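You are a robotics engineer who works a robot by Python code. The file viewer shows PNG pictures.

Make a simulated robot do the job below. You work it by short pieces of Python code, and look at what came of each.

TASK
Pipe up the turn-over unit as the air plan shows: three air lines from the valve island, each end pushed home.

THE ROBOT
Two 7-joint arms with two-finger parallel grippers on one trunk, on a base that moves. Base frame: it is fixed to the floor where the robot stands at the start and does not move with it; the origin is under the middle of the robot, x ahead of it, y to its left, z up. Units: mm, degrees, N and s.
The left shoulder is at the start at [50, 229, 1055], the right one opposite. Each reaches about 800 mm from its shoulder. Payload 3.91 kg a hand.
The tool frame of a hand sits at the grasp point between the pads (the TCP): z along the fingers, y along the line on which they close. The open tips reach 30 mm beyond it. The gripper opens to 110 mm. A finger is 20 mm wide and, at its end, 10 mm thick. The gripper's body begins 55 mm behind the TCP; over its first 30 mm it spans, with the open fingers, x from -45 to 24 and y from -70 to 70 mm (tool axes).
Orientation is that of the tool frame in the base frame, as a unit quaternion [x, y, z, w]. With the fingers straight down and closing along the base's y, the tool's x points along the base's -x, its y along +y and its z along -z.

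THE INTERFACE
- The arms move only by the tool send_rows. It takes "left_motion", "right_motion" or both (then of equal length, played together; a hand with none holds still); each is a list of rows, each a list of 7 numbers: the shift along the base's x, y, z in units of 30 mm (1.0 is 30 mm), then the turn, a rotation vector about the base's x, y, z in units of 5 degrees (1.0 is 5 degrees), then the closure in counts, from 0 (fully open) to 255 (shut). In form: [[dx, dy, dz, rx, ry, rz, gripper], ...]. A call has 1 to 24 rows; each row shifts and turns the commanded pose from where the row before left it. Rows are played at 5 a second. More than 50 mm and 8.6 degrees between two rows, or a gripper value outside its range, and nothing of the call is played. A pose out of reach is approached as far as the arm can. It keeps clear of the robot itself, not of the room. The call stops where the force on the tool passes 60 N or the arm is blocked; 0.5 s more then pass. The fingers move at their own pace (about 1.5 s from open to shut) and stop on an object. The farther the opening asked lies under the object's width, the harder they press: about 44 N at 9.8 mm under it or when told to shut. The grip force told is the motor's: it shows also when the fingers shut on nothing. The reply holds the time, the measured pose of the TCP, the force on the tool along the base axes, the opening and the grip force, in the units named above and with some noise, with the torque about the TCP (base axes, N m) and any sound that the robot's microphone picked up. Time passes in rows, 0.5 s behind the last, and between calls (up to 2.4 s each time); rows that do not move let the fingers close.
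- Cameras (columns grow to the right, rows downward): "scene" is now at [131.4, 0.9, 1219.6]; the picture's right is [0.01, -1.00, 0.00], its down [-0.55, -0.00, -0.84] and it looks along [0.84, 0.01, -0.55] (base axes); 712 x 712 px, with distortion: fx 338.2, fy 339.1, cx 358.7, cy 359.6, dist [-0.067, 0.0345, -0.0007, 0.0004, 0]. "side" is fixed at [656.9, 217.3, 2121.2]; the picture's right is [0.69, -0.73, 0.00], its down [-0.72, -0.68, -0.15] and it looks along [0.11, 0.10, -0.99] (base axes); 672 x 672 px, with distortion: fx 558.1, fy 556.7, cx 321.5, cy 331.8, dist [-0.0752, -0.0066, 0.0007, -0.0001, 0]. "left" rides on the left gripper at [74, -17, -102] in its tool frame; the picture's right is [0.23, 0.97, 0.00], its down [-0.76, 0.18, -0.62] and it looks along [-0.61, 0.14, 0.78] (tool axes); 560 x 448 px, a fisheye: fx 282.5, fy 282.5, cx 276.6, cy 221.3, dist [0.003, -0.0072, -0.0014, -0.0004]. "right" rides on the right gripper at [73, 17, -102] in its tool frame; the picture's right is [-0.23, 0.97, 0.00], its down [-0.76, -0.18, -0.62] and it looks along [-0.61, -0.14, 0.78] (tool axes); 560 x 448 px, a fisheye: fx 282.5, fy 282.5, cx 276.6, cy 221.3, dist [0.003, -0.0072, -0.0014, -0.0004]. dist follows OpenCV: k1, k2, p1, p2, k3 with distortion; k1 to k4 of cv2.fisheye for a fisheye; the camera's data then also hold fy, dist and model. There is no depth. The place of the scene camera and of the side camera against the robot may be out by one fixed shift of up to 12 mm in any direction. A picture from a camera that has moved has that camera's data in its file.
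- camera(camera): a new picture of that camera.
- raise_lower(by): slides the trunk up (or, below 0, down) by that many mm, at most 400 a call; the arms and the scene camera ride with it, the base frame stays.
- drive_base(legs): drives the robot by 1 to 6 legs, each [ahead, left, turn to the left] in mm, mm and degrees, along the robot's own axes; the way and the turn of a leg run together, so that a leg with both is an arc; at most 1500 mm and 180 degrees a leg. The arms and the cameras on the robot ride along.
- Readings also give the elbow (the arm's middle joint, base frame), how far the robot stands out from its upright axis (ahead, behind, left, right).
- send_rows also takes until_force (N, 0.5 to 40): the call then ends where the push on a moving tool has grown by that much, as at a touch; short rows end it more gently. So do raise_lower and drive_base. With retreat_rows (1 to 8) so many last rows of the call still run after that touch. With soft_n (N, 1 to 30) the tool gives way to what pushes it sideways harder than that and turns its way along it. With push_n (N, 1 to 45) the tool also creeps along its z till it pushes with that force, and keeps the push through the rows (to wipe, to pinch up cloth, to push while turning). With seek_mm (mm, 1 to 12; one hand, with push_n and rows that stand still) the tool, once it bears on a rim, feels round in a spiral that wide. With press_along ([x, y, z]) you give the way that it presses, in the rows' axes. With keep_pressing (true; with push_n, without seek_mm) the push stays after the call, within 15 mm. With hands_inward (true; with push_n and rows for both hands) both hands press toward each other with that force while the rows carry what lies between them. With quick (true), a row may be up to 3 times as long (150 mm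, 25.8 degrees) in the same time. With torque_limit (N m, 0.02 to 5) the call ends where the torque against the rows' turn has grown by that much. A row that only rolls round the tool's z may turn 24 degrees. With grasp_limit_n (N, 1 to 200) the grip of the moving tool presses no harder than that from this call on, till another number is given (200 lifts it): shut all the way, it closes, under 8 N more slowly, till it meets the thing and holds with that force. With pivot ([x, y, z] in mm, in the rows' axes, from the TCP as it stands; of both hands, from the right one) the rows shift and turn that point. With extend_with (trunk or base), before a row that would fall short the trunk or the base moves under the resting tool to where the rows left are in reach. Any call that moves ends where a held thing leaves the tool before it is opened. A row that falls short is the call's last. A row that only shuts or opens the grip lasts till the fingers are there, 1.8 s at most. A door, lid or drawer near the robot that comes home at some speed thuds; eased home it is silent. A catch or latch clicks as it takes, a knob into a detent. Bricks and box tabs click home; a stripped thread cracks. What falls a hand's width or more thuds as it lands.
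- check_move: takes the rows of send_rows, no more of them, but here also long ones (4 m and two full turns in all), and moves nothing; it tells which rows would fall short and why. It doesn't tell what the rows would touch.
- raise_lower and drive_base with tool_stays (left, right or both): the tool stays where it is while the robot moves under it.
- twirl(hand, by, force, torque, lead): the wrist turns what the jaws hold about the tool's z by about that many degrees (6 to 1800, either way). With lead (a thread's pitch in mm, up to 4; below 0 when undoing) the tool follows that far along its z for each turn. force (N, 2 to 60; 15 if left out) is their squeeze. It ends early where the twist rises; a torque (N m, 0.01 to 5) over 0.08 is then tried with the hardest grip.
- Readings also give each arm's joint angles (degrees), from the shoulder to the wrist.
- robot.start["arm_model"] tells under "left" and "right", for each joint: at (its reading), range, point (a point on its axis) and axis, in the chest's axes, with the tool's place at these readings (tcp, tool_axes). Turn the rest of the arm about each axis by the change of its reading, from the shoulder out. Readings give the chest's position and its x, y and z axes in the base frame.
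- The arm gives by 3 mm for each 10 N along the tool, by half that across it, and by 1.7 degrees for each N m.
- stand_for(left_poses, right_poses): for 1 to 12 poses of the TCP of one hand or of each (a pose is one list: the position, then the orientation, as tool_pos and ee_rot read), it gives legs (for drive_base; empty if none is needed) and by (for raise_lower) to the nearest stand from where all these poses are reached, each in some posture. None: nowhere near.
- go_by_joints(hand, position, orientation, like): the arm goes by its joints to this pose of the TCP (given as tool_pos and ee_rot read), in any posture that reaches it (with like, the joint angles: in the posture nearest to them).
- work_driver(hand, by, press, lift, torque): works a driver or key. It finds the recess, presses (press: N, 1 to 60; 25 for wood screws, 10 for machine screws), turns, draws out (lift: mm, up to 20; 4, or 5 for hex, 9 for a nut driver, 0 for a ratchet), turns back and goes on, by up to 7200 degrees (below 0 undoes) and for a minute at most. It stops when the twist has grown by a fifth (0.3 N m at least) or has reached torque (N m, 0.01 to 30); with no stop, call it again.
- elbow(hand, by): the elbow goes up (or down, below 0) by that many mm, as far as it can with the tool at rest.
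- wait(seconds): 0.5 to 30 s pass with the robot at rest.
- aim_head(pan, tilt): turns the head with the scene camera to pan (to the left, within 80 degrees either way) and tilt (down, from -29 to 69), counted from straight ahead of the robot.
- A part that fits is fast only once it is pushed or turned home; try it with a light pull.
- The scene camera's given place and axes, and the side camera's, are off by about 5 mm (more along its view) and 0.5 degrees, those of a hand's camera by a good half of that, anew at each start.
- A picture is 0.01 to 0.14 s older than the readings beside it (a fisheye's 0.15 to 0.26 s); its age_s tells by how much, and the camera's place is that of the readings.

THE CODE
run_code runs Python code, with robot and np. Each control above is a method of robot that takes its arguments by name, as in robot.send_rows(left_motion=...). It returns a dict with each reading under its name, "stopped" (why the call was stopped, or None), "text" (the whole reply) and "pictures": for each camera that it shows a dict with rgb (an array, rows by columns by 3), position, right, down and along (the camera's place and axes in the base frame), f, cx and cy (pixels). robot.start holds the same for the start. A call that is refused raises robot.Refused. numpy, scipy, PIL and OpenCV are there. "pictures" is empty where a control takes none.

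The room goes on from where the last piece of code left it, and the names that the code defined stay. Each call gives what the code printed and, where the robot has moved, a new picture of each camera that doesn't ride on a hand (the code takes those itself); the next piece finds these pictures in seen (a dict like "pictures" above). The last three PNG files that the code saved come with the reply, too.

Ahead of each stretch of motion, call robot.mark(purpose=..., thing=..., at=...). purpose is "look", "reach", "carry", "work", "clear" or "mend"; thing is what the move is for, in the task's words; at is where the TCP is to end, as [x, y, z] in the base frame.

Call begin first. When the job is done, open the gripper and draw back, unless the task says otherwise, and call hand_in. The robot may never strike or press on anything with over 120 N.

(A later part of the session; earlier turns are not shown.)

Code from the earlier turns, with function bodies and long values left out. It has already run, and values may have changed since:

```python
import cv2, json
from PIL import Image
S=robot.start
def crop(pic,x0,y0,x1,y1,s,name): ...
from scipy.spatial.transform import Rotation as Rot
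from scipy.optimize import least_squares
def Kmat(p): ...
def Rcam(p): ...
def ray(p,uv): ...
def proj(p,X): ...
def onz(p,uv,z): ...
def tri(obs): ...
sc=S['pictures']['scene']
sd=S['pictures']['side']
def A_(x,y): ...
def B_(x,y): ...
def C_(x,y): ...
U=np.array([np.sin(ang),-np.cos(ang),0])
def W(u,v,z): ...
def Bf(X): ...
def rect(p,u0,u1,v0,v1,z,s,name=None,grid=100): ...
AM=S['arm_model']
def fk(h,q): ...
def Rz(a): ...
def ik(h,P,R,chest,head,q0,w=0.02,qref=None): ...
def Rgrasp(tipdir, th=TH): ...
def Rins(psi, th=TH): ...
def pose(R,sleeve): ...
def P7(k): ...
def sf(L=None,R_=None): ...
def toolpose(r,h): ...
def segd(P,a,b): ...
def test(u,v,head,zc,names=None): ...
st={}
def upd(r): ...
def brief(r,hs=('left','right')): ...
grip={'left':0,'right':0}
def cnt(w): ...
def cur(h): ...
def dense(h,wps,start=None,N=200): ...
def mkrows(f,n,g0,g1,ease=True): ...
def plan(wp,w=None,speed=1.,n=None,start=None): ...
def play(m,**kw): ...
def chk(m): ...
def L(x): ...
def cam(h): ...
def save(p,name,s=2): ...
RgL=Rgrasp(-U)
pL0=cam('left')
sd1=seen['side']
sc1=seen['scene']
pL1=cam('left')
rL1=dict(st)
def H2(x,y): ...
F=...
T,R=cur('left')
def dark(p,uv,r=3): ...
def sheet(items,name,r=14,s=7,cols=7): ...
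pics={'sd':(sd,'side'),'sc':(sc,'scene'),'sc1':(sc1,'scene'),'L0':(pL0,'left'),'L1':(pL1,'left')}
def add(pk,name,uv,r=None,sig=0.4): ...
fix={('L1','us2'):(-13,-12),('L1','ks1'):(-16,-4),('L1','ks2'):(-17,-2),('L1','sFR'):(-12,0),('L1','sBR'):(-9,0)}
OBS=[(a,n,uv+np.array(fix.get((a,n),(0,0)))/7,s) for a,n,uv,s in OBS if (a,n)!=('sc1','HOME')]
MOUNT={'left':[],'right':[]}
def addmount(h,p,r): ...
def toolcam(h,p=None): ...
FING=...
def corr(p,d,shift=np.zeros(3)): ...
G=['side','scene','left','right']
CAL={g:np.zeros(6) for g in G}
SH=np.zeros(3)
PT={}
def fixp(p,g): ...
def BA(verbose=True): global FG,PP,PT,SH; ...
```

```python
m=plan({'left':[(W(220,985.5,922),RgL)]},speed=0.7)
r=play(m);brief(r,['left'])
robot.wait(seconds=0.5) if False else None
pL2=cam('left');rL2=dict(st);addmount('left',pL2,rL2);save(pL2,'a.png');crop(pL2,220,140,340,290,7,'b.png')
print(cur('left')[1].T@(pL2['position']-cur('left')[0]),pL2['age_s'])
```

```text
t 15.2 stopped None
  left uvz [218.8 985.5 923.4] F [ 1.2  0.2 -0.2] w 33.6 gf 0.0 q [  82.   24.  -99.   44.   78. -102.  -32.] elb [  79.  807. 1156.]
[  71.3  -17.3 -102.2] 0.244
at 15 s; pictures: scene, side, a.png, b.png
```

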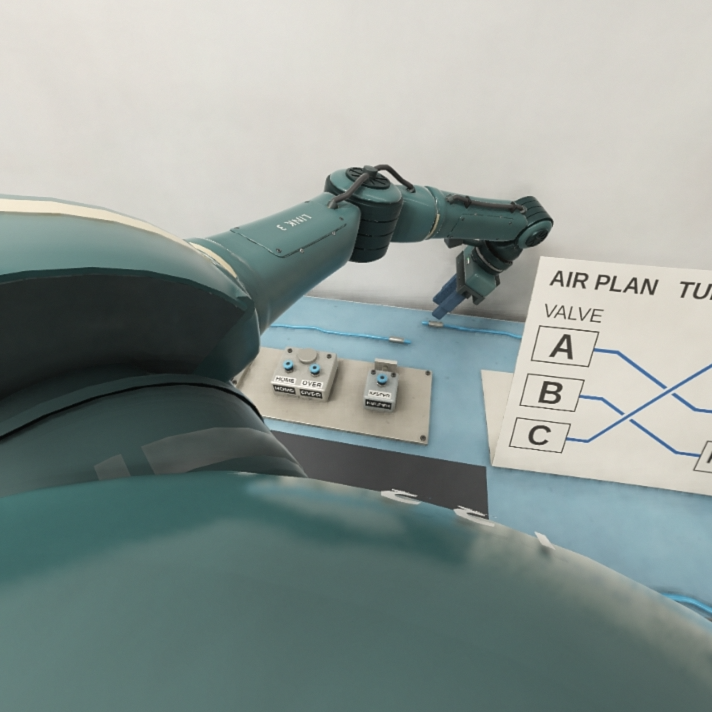

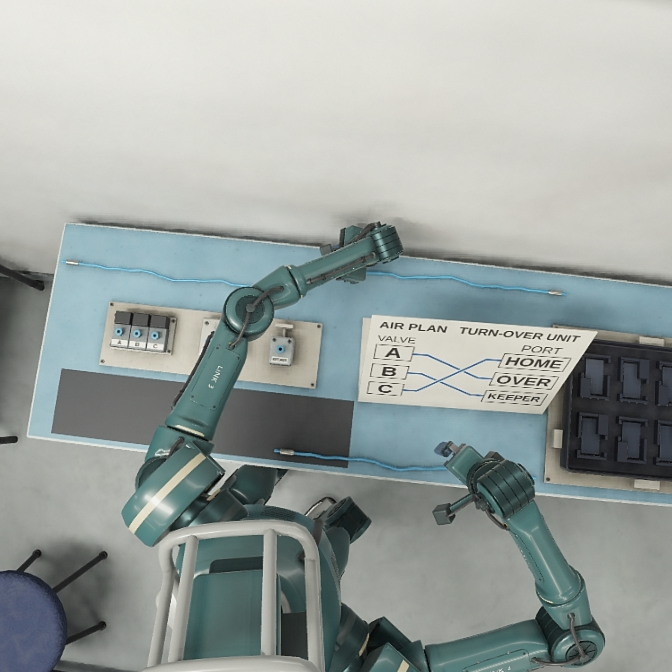

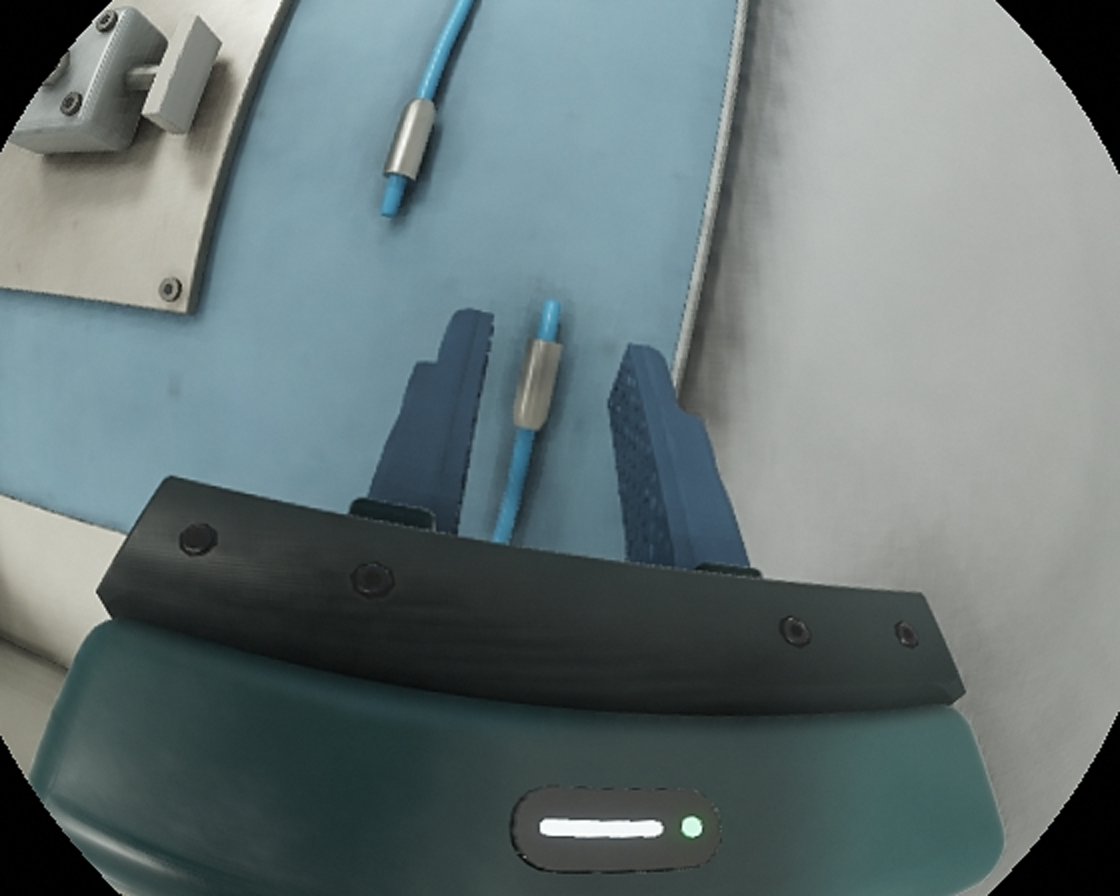

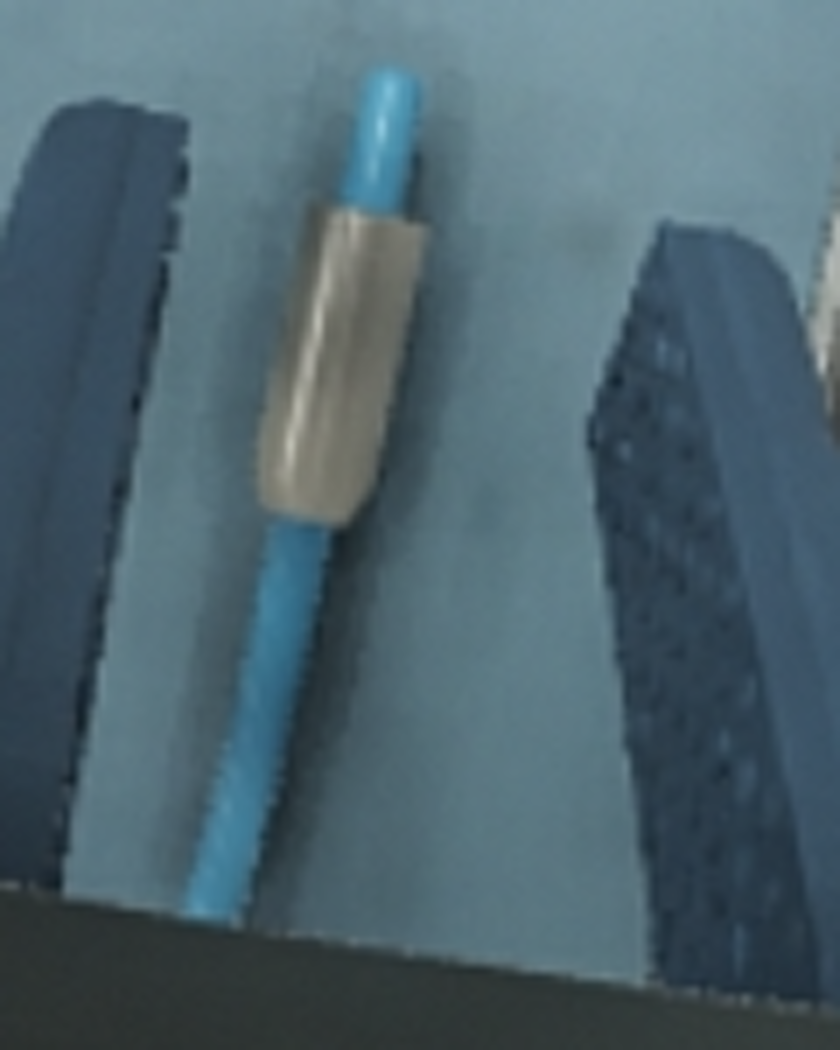

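```python
import inspect
def CR(x0,y0,s): return lambda x,y:(x0+(x+.5)/s-.5,y0+(y+.5)/s-.5)
pics['L2']=(pL2,'left')
add('L2','sBR',H2(169,288),None,0.6);add('L2','ks1',H2(105,19),None,0.7);add('L2','ks2',H2(70,102),None,0.7)
c7=CR(220,140,7)
add('L2','t2',c7(394,66),None,0.7);add('L1','t2',H2(553,506),None,0.8);add('L0','t2',H2(364,424),None,1.0)
PPS=np.array([.9,.9,.9,.1,.1,.1])
def BA(verbose=True):
    global SH,PT,PP,FG
    names=sorted({n for a,n,uv,s in OBS if sum(o[1]==n for o in OBS)>1});pk=list(pics)
    X0=[PT[n] if n in PT else tri([(fixp(*pics[a]),uv) for a,m_,uv,s in OBS if m_==n])[0] for n in names]
    x0=np.r_[np.concatenate([CAL[g] for g in G]),SH,np.zeros(3),np.zeros(6*len(pk)),np.ravel(X0)]
    by={a:[(names.index(n),uv,s) for b,n,uv,s in OBS if b==a and n in names] for a in pk}
    tc={h:toolcam(h) for h in FING}
    def un(x): return x[:24].reshape(4,6),x[24:27],x[27:30],x[30:30+6*len(pk)].reshape(-1,6),x[30+6*len(pk):].reshape(-1,3)
    def f(x,det=False):
        c,sh,fg,pp,X=un(x);out=[];D={}
        for i,a in enumerate(pk):
            if not by[a]: continue
            p,g=pics[a];q=corr(p,c[G.index(g)]+pp[i],sh if g in('side','scene') else np.zeros(3))
            e=proj(q,X[[o[0] for o in by[a]]]).reshape(-1,2)-np.array([o[1] for o in by[a]]);D[a]=e
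            out.append((e/np.array([o[2] for o in by[a]])[:,None]).ravel())
        for h in FING:
            q=corr(tc[h],c[G.index(h)]);P=np.array([[sx*(10+fg[0]),sy*(55+fg[1]),30+fg[2]] for (sx,sy),uv in FING[h]])
            e=proj(q,P)-np.array([uv for _,uv in FING[h]]);D['f'+h]=e;out.append(e.ravel()/0.5)
        out+=[(c[:2]/[4,4,7,.4,.4,.4]).ravel(),(c[2:]/[2.5,2.5,5,.25,.25,.25]).ravel(),sh/7,fg/[1,.5,.7],(pp/PPS).ravel()]
        return D if det else np.concatenate(out)
    s=least_squares(f,x0,loss='soft_l1',f_scale=2.)
    c,SH,FG,pp,X=un(s.x)
    for i,g in enumerate(G): CAL[g]=c[i]
    PT={n:X[i] for i,n in enumerate(names)};PP={a:pp[i] for i,a in enumerate(pk)}
    if verbose:
        with np.printoptions(precision=2):
            print('cost',s.cost,'SH',SH,'fg',FG)
            for g in G: print(g,CAL[g])
            print({a:round(float(np.sqrt((e**2).mean())),2) for a,e in f(s.x,True).items()})
        for n in names: print(n,Bf(PT[n]),end='; ')
        print()
def fp(a):
    p,g=pics[a];return corr(p,CAL[g]+PP[a],SH if g in('side','scene') else np.zeros(3))
BA()
q=fp('L2');zt=PT['t2'][2]
for k,uv in {'tip':(394,66),'tipL':(343,190),'tipR':(408,200),'slFL':(310,203),'slFR':(430,226),'slRL':(259,480),'slRR':(372,500),'rear':(300,525),'tube':(215,915)}.items(): print(k,Bf(onz(q,c7(*uv),zt)))
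print(Bf(q['position']))
```

```text
cost 33.832820690998105 SH [-3.59 -7.15 -5.81] fg [-0.6   0.24 -0.32]
side [ 0.18  0.17 -3.06 -0.11  0.02  0.11]
scene [ 0.52  3.84  1.2  -0.12  0.15  0.12]
left [ 1.65 -1.34  5.61  0.17 -0.01 -0.37]
right [ 0.36 -0.39 -5.88  0.05 -0.04 -0.04]
{'sd': 0.1, 'sc': 1.0, 'sc1': 0.27, 'L0': 0.33, 'L1': 0.32, 'L2': 0.2, 'fleft': 0.36, 'fright': 0.35}
HOME [-34.1 781.4 906.5]; KEEPER [125.3 780.3 905. ]; OVER [ 12.2 781.3 905.6]; ks1 [108.  801.7 891.7]; ks2 [142.2 801.5 891.8]; sBL [-285.4  850.7  851.1]; sBR [202.7 847.3 855.5]; sFR [201.5 712.6 856.5]; t2 [184.3 986.1 854.3]; us1 [-46.9 823.9 889.7]; us2 [ 25.7 823.4 891.3]; vs1 [-130.1  824.3  865.1]; 
tip [184.2 986.  854.3]
tipL [196.9 983.8 854.3]
tipR [196.6 990.  854.3]
slFL [198.8 980.9 854.3]
slFR [198.6 992.6 854.3]
slRL [225.8 981.6 854.3]
slRR [225.6 992.7 854.3]
rear [229.3 986.3 854.3]
tube [269.6 985.7 854.3]
[ 206.1  968.6 1042.8]
at 15 s; pictures: none, as the robot has not moved
```

```python
def rel(h,d,n=1,g=None,rv=(0,0,0)):
    g=grip[h] if g is None else g
    return [L(np.r_[np.array(d)/n/30,np.array(rv)/n/5,g]) for i in range(n)]
T,R=cur('left')
m=plan({'left':[(W(226,986.5,891),RgL)]},n=3)
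r=play(m);brief(r,['left'])
r=play({'left_motion':rel('left',[0,0,-18],12)},until_force=3);brief(r,['left']);print(r['text'][-300:])
pL3=cam('left');addmount('left',pL3,st);crop(pL3,220,120,340,270,7,'b.png')
```

```text
t 16.2 stopped None
  left uvz [226.8 988.1 888.9] F [-0.3  0.2  1.1] w 33.6 gf 0.0 q [ 78.  19. -99.  34.  77. -98. -36.] elb [ 104.  795. 1136.]
STOP stopped in row 9 (left hand): the force on the tool changed by as much as was asked; the commanded pose now lies on the row's line, as far along as the tool got
t 18.5 stopped stopped in row 9 (left hand): the force on the tool changed by as much as was asked; the commanded pose now lies on the row's line, as far along as the tool got
  left uvz [225.4 985.3 880.7] F [ 0.2 -0.8  0.3] w 33.6 gf 0.0 q [ 78.  19. -99.  34.  76. -98. -36.] elb [ 106.  795. 1131.]
3, 87.7, 1199.8]
chest axes: [[1.0, 0.0039, 0.0001], [-0.0039, 1.0, 0.0], [-0.0001, 0.0, 1.0]]
head pan, tilt: [48.0, 48.0]
stops so far: 1
stopped in row 9 (left hand): the force on the tool changed by as much as was asked; the commanded pose now lies on the row's line, as far along as the tool got
at 19 s; pictures: scene, side, b.png
```

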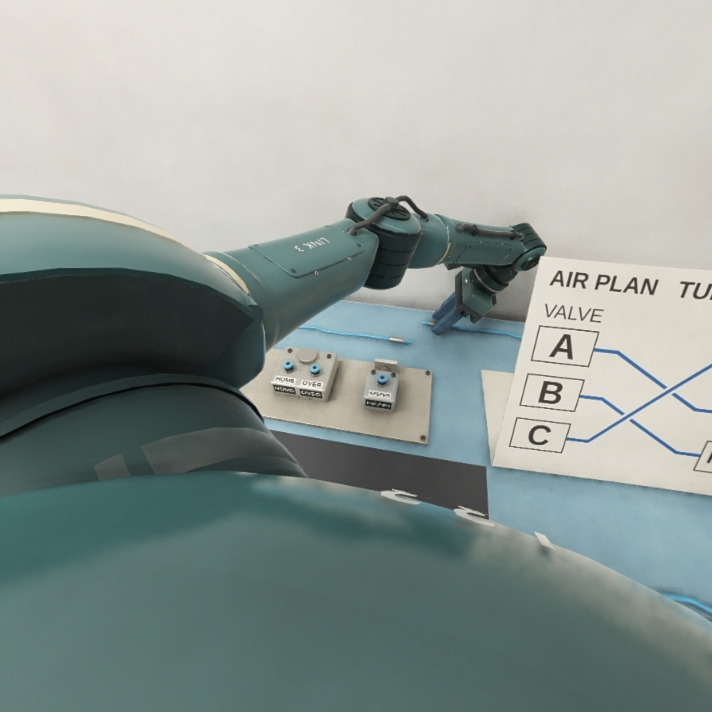

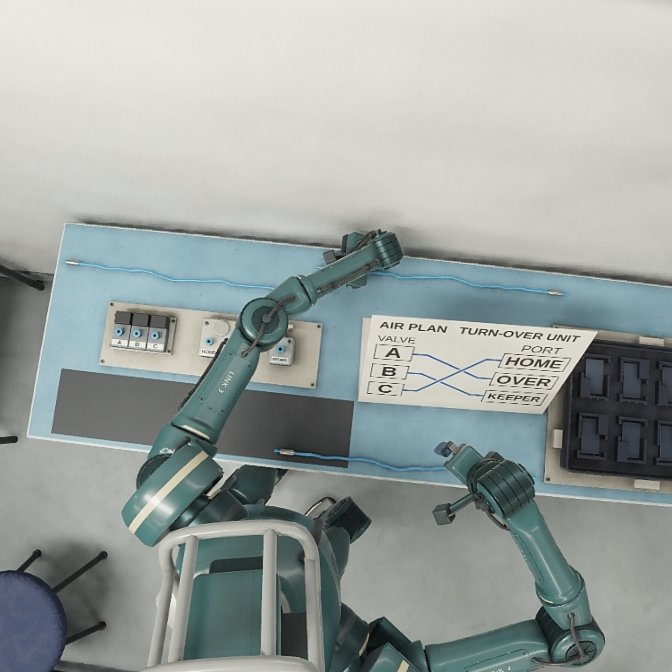

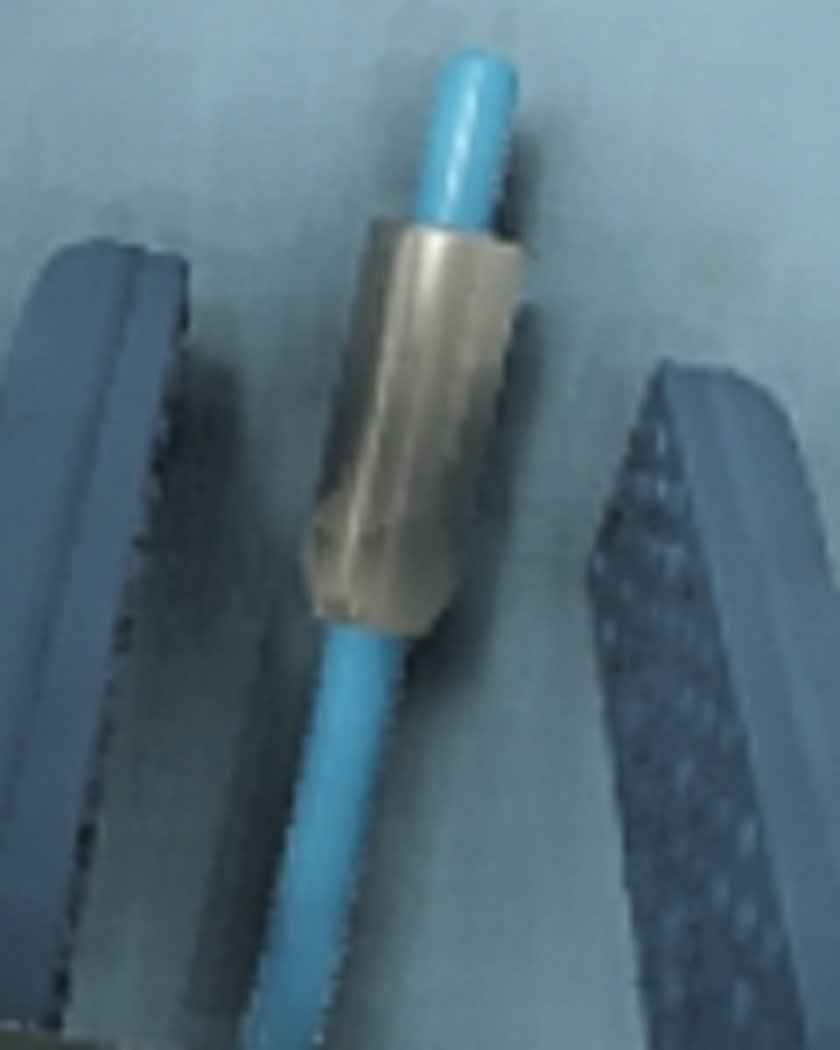

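```python
r=play({'left_motion':rel('left',[0,0,0.4],1,255)+rel('left',[0,0,0],3,255)});brief(r,['left'])
pL4=cam('left');addmount('left',pL4,st);crop(pL4,220,120,340,270,7,'b.png')
```

```text
t 19.9 stopped None
  left uvz [225.4 985.3 880.7] F [-0.1  0.1 -0.3] w 10.2 gf 44.0 q [ 78.  19. -99.  34.  76. -98. -36.] elb [ 106.  795. 1131.]
at 20 s; pictures: scene, side, b.png
```

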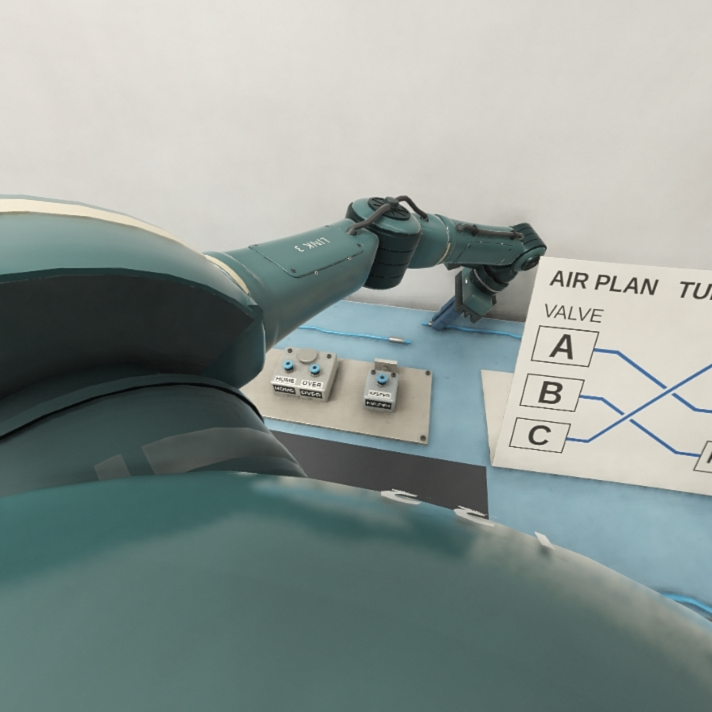

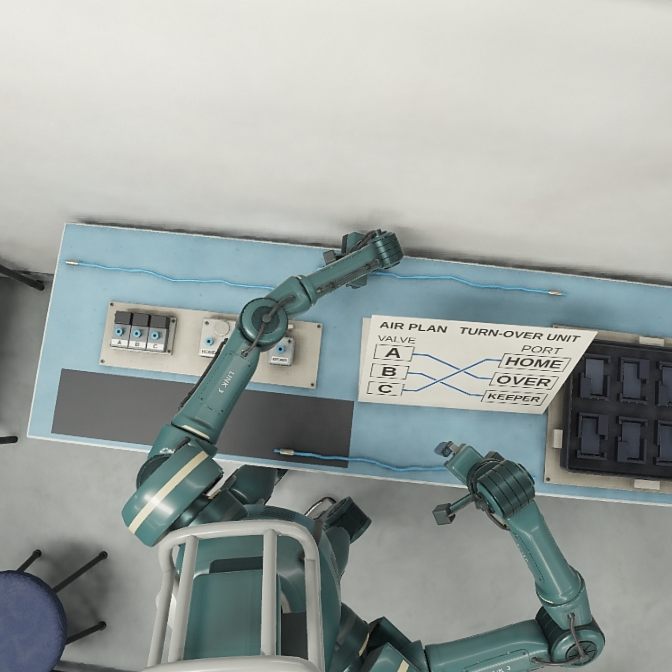

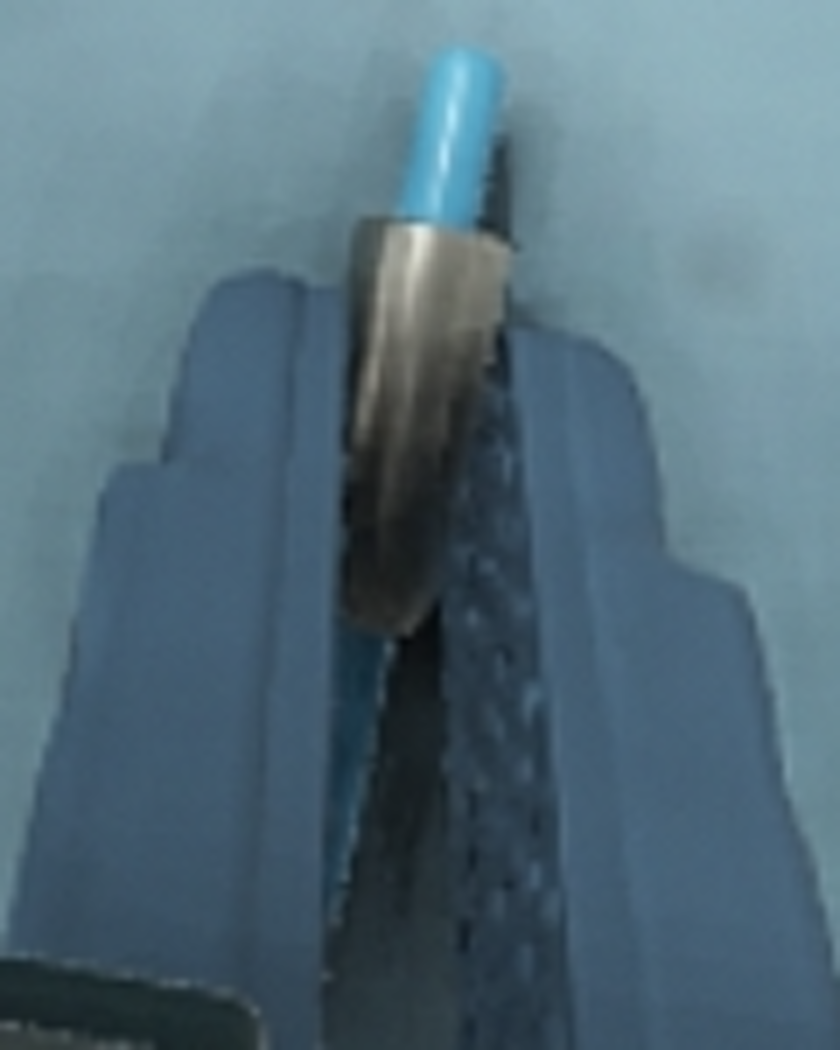

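```python
sdA=seen['side']
m=plan({'left':[(W(200,984,912),RgL),(W(100,980,925),RgL),(W(-320,975,925),RgL)]},speed=0.8)
c=chk(m);print(len(m['left_motion']))
if c.get('every row is in reach') is not None or 'every row' in c['text']:
    robot.mark(purpose='carry',thing='air line from behind the air plan',at=L(W(-320,975,925)))
    r=play(m);brief(r,['left'])
    pL5=cam('left');addmount('left',pL5,st);save(pL5,'a.png');crop(pL5,220,120,340,270,7,'b.png')
```

```text
every row is in reach
20
STOP stopped in row 7 (left hand): the held thing left the tool; the commanded pose is now the measured one
t 21.7 stopped stopped in row 7 (left hand): the held thing left the tool; the commanded pose is now the measured one
  left uvz [ 98.3 979.8 927.1] F [ 0.1 -0.2 -0.4] w 0.3 gf 33.8 q [  82.   49.  -98.   71.   75. -102.  -29.] elb [ -49.  822. 1166.]
at 22 s; pictures: scene, side, a.png, b.png
```

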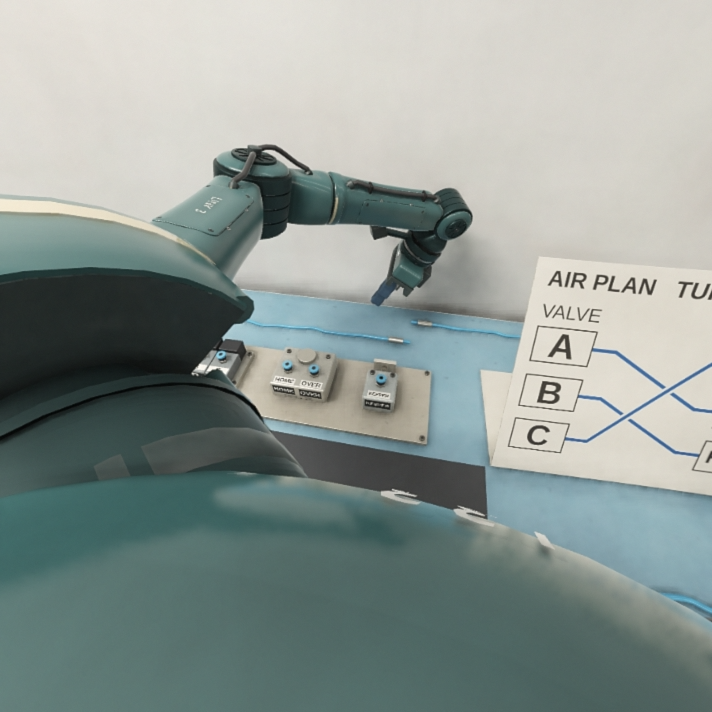

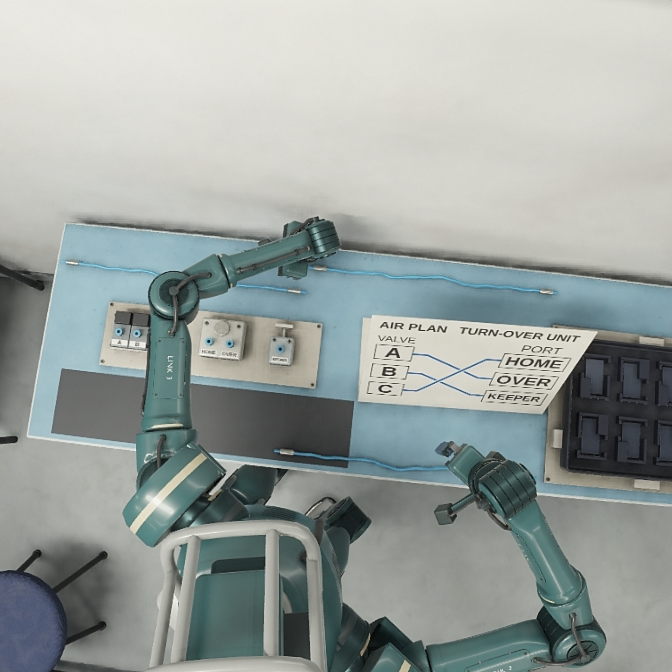

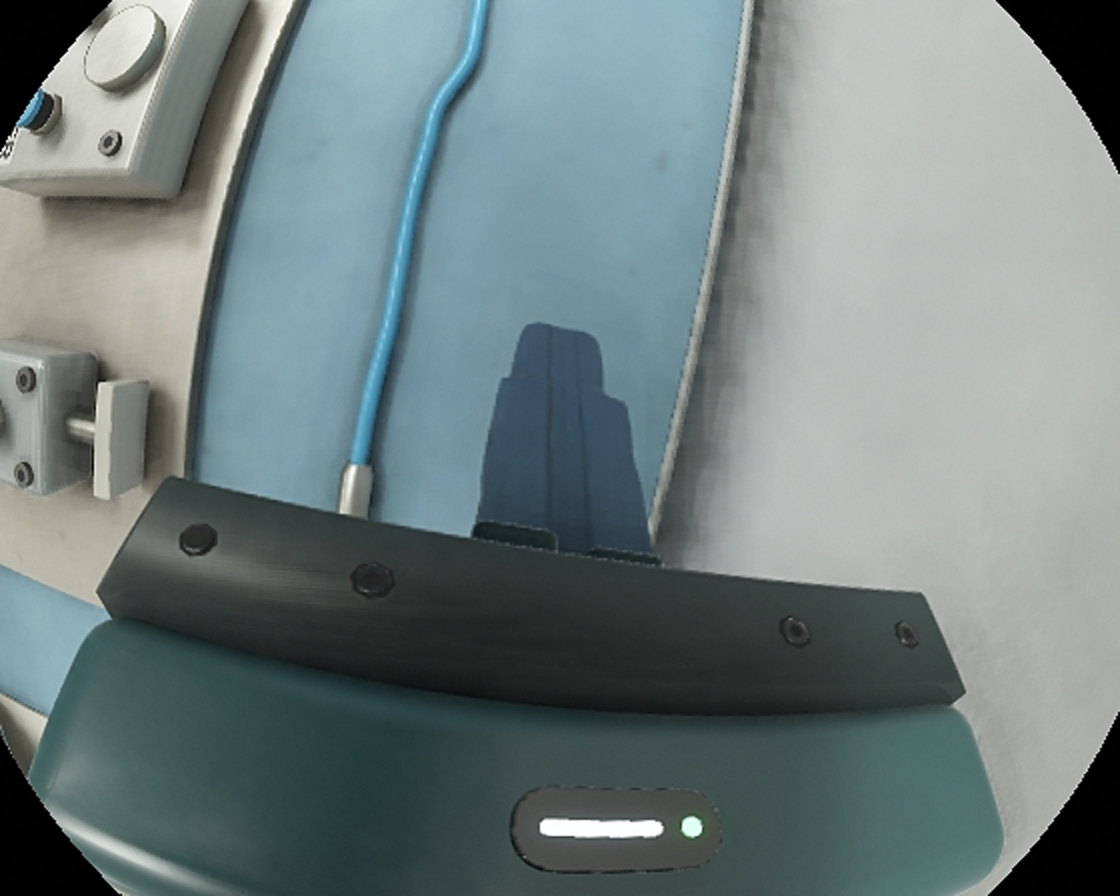

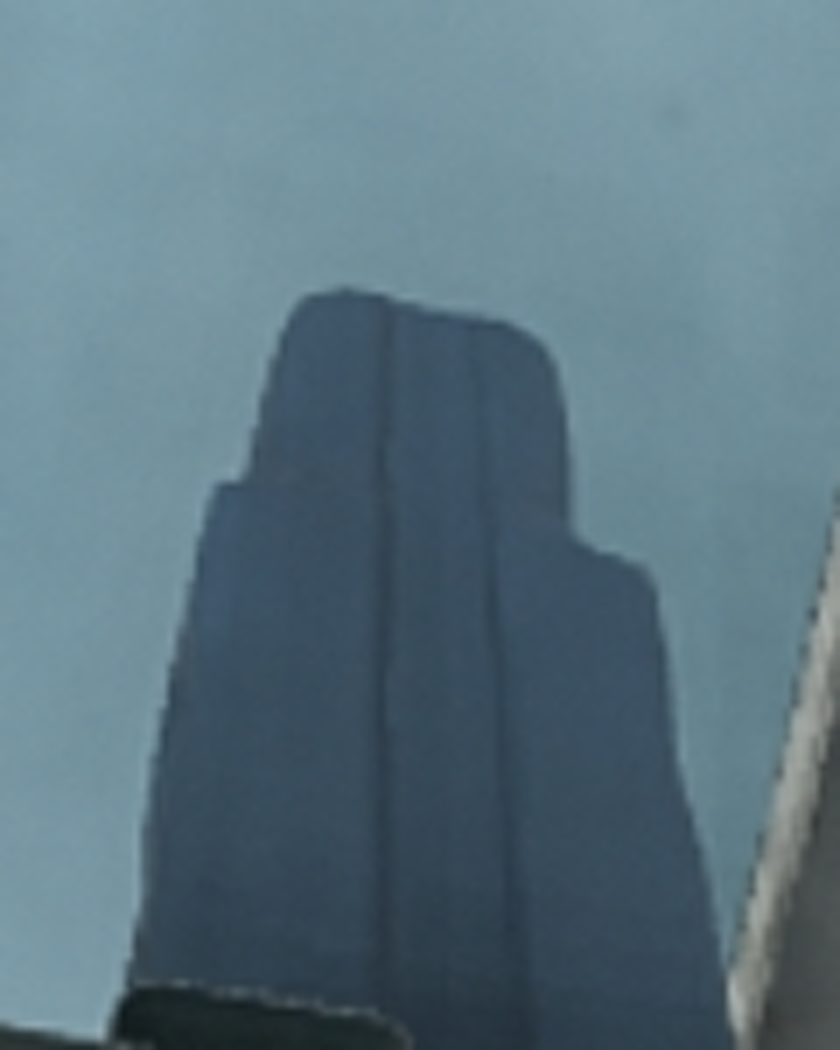

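```python
c8=CR(220,120,7)
q2=fixp(pL2,'left');q3=fixp(pL3,'left');q4=fixp(pL4,'left')
print(Bf(q2['position']),Bf(q3['position']),Bf(q4['position']))
for k,a,b in [('tip',(394,66),(478,48)),('rear',(300,525),(368,632)),('FL',(310,203),(372,220)),('FR',(430,226),(525,246))]:
    X,res=tri([(q2,c7(*a)),(q3,c8(*b))]);print(k,Bf(X),res)
for z in (842,848,852,856,860):
    print(z,np.linalg.norm(onz(q2,c7(394,66),z)-onz(q2,c7(300,525),z)).round(2),np.linalg.norm(onz(q3,c8(478,48),z)-onz(q3,c8(368,632),z)).round(2))
save(pL3,'a.png');save(pL4,'b.png')
crop(seen['side'],280,240,400,310,9,'c.png')
```

```text
[ 206.8  969.6 1041.9] [ 212.3  970.  1001.2] [ 212.3  970.  1001.2]
tip [189.2 983.  890.9] [0.7 0.7]
rear [219.6 979.  932.2] [1.2 1.2]
FL [201.3 978.2 901.7] [0.6 0.6]
FR [200.7 987.1 897.5] [1. 1.]
842 47.76 48.64
848 46.33 46.81
852 45.37 45.58
856 44.41 44.36
860 43.46 43.14
at 22 s; pictures: a.png, b.png, c.png
```

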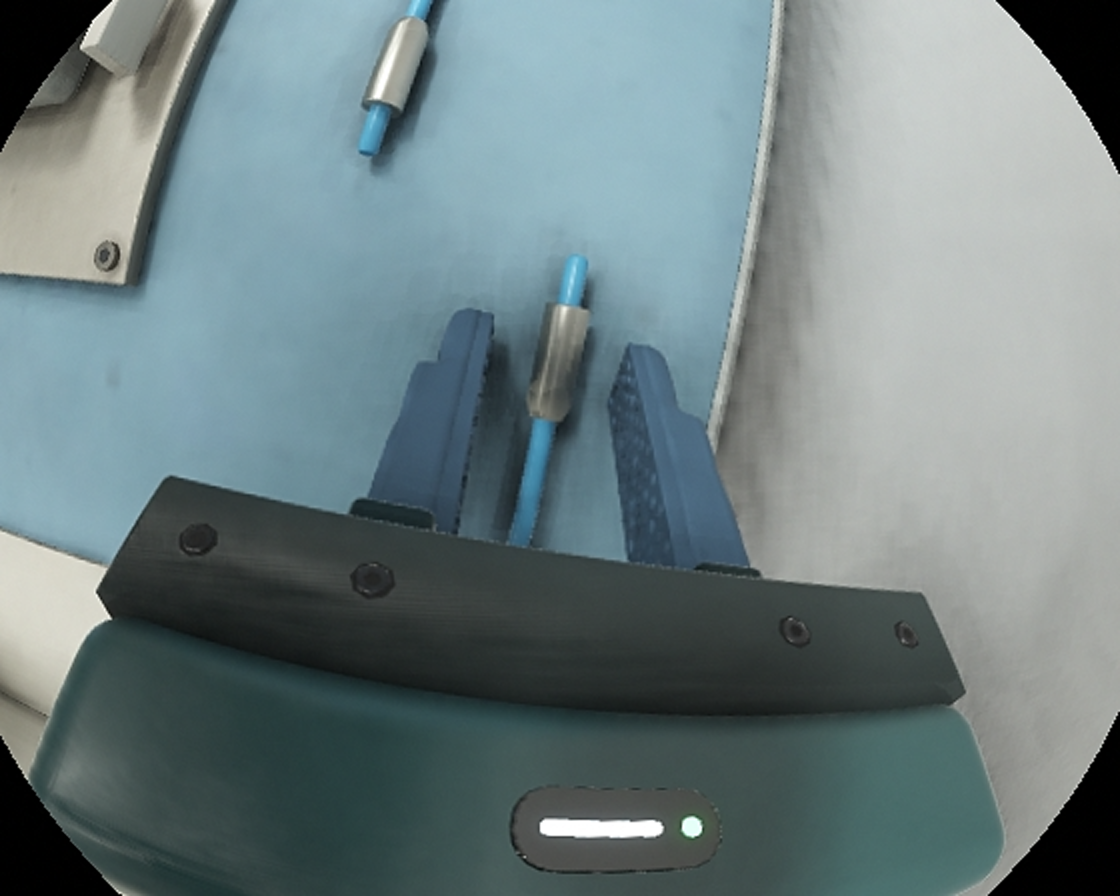

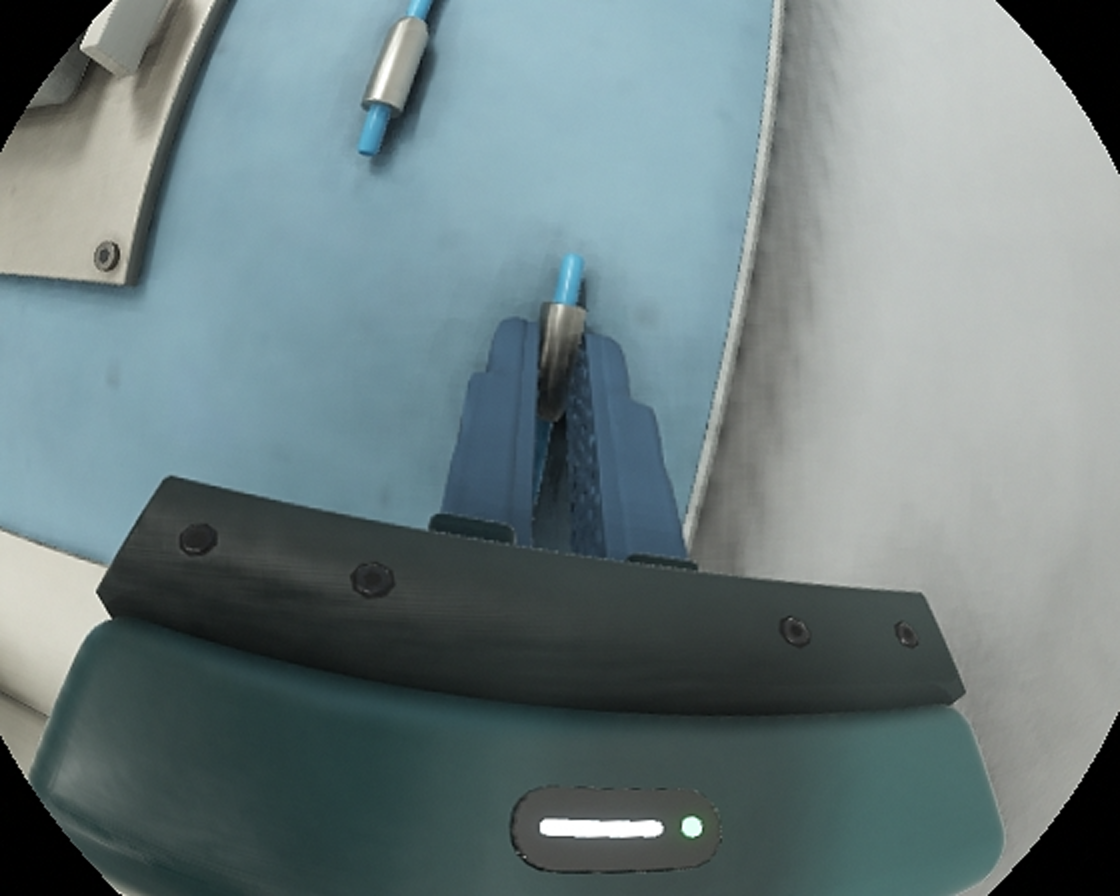

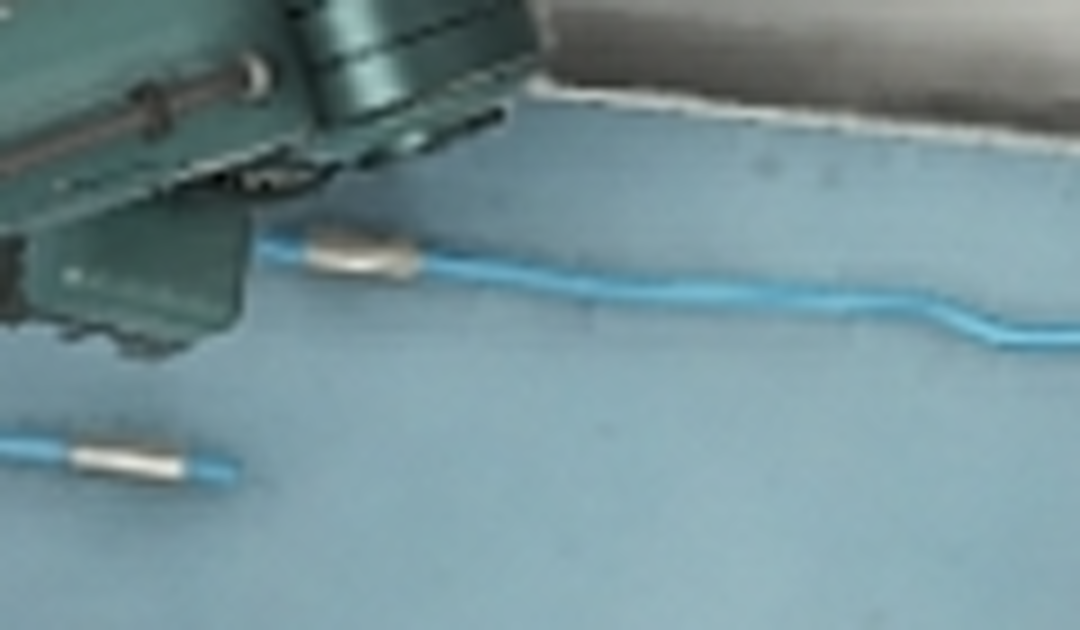

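```python
pics['L3']=(pL3,'left');pics['L5']=(pL5,'left')
add('L3','sBR',H2(105,256),None,0.5);add('L3','t2',c8(478,48),None,0.7)
add('L5','ks1',H2(26,379),None,0.6);add('L5','ks2',H2(24,474),None,0.6);add('L5','us2',H2(109,143),None,0.6)
add('L2','t1',H2(388,214),None,0.7);add('L3','t1',H2(368,153),None,0.7)
BA()
# plane sweep on the bench's faint texture
def rectg(q,z,u0,u1,v0,v1,s=2):
    im=rect(q,u0,u1,v0,v1,z,s,None,0);g=cv2.cvtColor(im,cv2.COLOR_RGB2GRAY).astype(np.float32)
    return cv2.GaussianBlur(g,(0,0),2)-cv2.GaussianBlur(g,(0,0),9)
ims=[rect(fp(a),-20,280,840,1050,850,2,None,50) for a in('L1','L2','L3','L5')]
Image.fromarray(np.vstack([np.hstack(ims[:2]),np.hstack(ims[2:])])).save('a.png')
def width(p,c,dirn,half=16,n=7):
    # profile across a rod
    d=np.array(dirn,float);d/=np.linalg.norm(d);nn=np.array([-d[1],d[0]]);ts=np.arange(-half,half,0.25)
    pr=0
    for k in np.linspace(-n/2,n/2,n):
        xy=np.array(c)+k*d+ts[:,None]*nn
        pr=pr+cv2.remap(p['rgb'].astype(np.float32),xy[:,0:1].astype(np.float32),xy[:,1:2].astype(np.float32),cv2.INTER_LINEAR)[:,0]
    return ts,pr/n
ts,pr=width(pL3,c8(440,290),(-110,584));print(np.c_[ts,pr,pr[:,2]/pr[:,0]*10][::4].round(1).T)
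```

```text
cost 54.56485061062057 SH [-1.38 -7.42 -6.95] fg [-0.62  0.13 -0.15]
side [-0.14  0.33 -0.72 -0.14 -0.02  0.08]
scene [ 0.08  3.56  1.28 -0.07  0.1   0.15]
left [ 1.14 -1.61  5.89  0.1  -0.01 -0.37]
right [ 0.36 -0.53 -5.43  0.05 -0.04 -0.04]
{'sd': 0.1, 'sc': 0.99, 'sc1': 0.25, 'L0': 0.37, 'L1': 0.35, 'L2': 0.28, 'L3': 0.21, 'L5': 0.31, 'fleft': 0.35, 'fright': 0.35}
HOME [-32.8 781.7 907.7]; KEEPER [126.  780.6 906.2]; OVER [ 13.4 781.6 906.7]; ks1 [108.9 802.  892.9]; ks2 [142.8 801.9 892.9]; sBL [-284.5  851.1  849.3]; sBR [202.9 847.4 857.1]; sFR [202.  713.3 857.9]; t1 [166.7 925.5 856.1]; t2 [184.1 985.  857.7]; us1 [-45.5 824.  891.1]; us2 [ 27.  823.3 893. ]; vs1 [-128.1  824.4  867.4]; 
[[-16.  -15.  -14.  -13.  -12.  -11.  -10.   -9.   -8.   -7.   -6.   -5.   -4.   -3.   -2.   -1.    0.    1.    2.    3.    4.    5.    6.    7.    8.    9.
   10.   11.   12.   13.   14.   15. ]
 [ 89.4  85.2  79.6  75.5  81.1 100.5 122.7 127.1 131.4 135.  138.6 139.3 132.  129.5 131.3 138.2 152.3 174.6 186.  174.5 150.4 151.4 147.6 119.6  85.4  77.2
   72.1  73.9  84.9  92.8  89.5  89.4]
 [116.5 110.8 103.7  97.6  99.7 113.8 130.2 131.1 134.  137.  140.1 140.7 133.7 131.1 132.7 139.  153.1 175.4 187.2 176.  152.3 153.9 151.  125.   93.6  87.6
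   84.8  90.  105.4 117.3 116.1 116.8]
 [127.2 121.2 113.5 106.5 105.9 115.4 126.7 124.3 125.8 128.5 131.6 131.7 124.4 121.9 123.5 129.7 143.6 165.3 176.8 166.  142.7 145.3 143.4 118.7  89.6  85.8
   85.5  93.6 112.3 126.5 126.6 127.7]
 [ 14.2  14.2  14.3  14.1  13.1  11.5  10.3   9.8   9.6   9.5   9.5   9.5   9.4   9.4   9.4   9.4   9.4   9.5   9.5   9.5   9.5   9.6   9.7   9.9  10.5  11.1
   11.9  12.7  13.2  13.6  14.1  14.3]]
at 22 s; pictures: a.png
```

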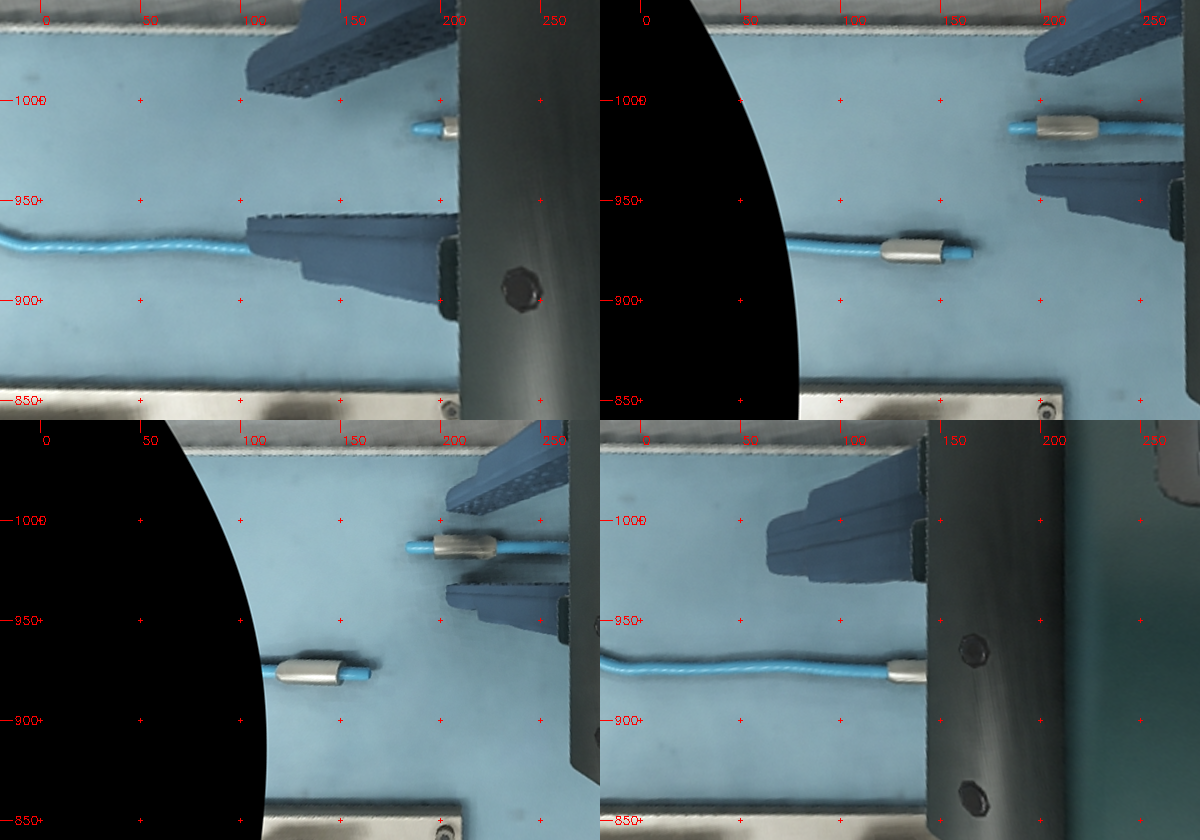

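```python
FL=np.diag([-1.,-1,1])
def multi(h,P,R,chest,head,n=40,seed=0):
    rng=np.random.default_rng(seed);rg=np.array(AM[h]['range']);out=[]
    for i in range(n):
        q0=np.r_[rng.uniform([10,10,-110,50],[90,90,-30,130]),rng.uniform(-150,150),rng.choice([-70,70]),rng.uniform(-160,160)]
        q,e,pts=ik(h,P,R,chest,head,q0,w=0.002)
        if e<1: out.append((q,Bf(pts[3])))
    return out
def scan(h,P,R,chest,head):
    o=multi(h,P,R,chest,head,24)
    for sg in(-1,1):
        oo=sorted([a for a in o if np.sign(a[0][5])==sg],key=lambda a:a[1][2])
        for q,e in (oo[:1]+oo[len(oo)//2:len(oo)//2+1]+oo[-1:]): print('   ',q.round(0),'elb',e.round(0))
ch=W(-80,352,1194)
for th in (85,):
    for k,h,R,X,c_,hd in [('L2a','left',Rgrasp(-U,th)@FL,W(195,986,856),W(143,337,1194),0),('L1a','left',Rgrasp(-U,th)@FL,W(-398,940,856),ch,37.4),('C','left',Rins(25,th)@FL,W(-155,782,920),ch,37.4),('C45','left',Rins(45,th)@FL,W(-155,782,920),ch,37.4),('A','left',Rins(25,th)@FL,W(-237,782,920),ch,37.4),('L2b','right',Rgrasp(U,th)@FL,W(200,980,856),ch,37.4),('HOME','right',Rins(-25,th)@FL,W(-33,782,920),ch,37.4)]:
        print(k);scan(h,*pose(R,X),c_,hd)
crop(seen['scene'],340,170,500,330,6,'a.png');crop(sc1,150,0,350,260,4,'b.png');crop(sd1,410,420,560,560,6,'c.png')
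```

```text
L2a
    [  54.  -12.   46.   65.  -48. -101.   92.] elb [ 186.  690. 1026.]
    [ 65.  42. -68.  65.  69. -90. 148.] elb [ -29.  810. 1097.]
    [ 65.  42. -69.  65.  69. -90. 148.] elb [ -29.  811. 1098.]
    [ 79.  44. -95.  65. -95.  80. -30.] elb [ -26.  822. 1147.]
    [ 80.  44. -97.  65. -94.  79. -30.] elb [ -26.  823. 1150.]
    [ 80.  44. -98.  65. -93.  78. -30.] elb [ -25.  823. 1152.]
L1a
    [ 77.  35. -90.  56.  81. -80. 113.] elb [-470.  661. 1134.]
    [ 79.  35. -94.  56.  84. -78. 113.] elb [-470.  663. 1142.]
    [ 80.  35. -96.  56.  85. -77. 113.] elb [-469.  663. 1145.]
    [ 79.  35. -93.  56. -97.  78. -67.] elb [-470.  662. 1140.]
    [ 80.  35. -96.  56. -95.  77. -67.] elb [-470.  663. 1145.]
    [ 80.  35. -97.  56. -94.  77. -67.] elb [-469.  664. 1147.]
C
    [-24.  -3. -11. 124.  41. -23. 132.] elb [-288.  293.  904.]
    [ 26.  48. -78. 124. -56. -50. -84.] elb [-527.  501.  996.]
    [ 35.  49. -88. 124. -55. -55. -79.] elb [-529.  527. 1015.]
    [ -25.   -6.  -10.  124. -136.   25.  -53.] elb [-276.  291.  906.]
    [ 23.  48. -75. 124. 124.  48.  95.] elb [-526.  495.  992.]
    [ 26.  48. -79. 124. 124.  50.  97.] elb [-527.  504.  998.]
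C45
    [-16.  10.  -7. 119.  73. -38. 117.] elb [-360.  339.  894.]
    [  5.  48. -45. 119. -49.  -6. -95.] elb [-530.  435.  978.]
    [ 39.  58. -87. 119. -74. -28. -56.] elb [-560.  519. 1053.]
    [ -14.   21.  -14.  119. -106.   27.  -57.] elb [-414.  353.  906.]
    [ 18.  54. -61. 119. 109.  15. 113.] elb [-550.  471. 1010.]
    [ 21.  55. -65. 119. 108.  17. 116.] elb [-552.  478. 1017.]
A
    [-25.   4.   1. 125.  63. -28. 123.] elb [-332.  290.  905.]
    [ 23.  63. -75. 125. -65. -43. -67.] elb [-578.  469. 1053.]
    [ 32.  64. -86. 125. -65. -47. -64.] elb [-579.  485. 1065.]
    [ -25.    6.    0.  125. -118.   26.  -55.] elb [-342.  290.  906.]
    [ 13.  62. -64. 125. 115.  39. 110.] elb [-574.  448. 1038.]
    [ 21.  63. -73. 125. 115.  42. 112.] elb [-577.  464. 1050.]
L2b
    [ 77.  21. -87.  36.  79. -81. 106.] elb [ 241.  691. 1127.]
    [ 79.  21. -93.  36.  84. -79. 107.] elb [ 241.  693. 1135.]
    [  86.  -13.  116.   36. -115.  -69.   71.] elb [  97.  707. 1162.]
    [ 78.  21. -92.  36. -97.  79. -73.] elb [ 241.  692. 1134.]
    [ 80.  21. -96.  36. -93.  78. -73.] elb [ 241.  694. 1139.]
    [ 80.  21. -97.  36. -92.  78. -73.] elb [ 240.  694. 1140.]
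HOME
    [-24.  -6. -15. 122.  34. -21. 135.] elb [112. 295. 905.]
    [ 26.  43. -79. 122. -54. -52. -88.] elb [345. 512. 980.]
    [ 35.  43. -89. 122. -53. -58. -83.] elb [ 348.  541. 1000.]
    [ -25.   -9.  -13.  122. -141.   24.  -52.] elb [ 95. 292. 909.]
    [ 22.  42. -74. 122. 126.  49.  89.] elb [342. 497. 970.]
    [ 24.  42. -77. 122. 126.  51.  91.] elb [344. 506. 975.]
at 22 s; pictures: a.png, b.png, c.png
```

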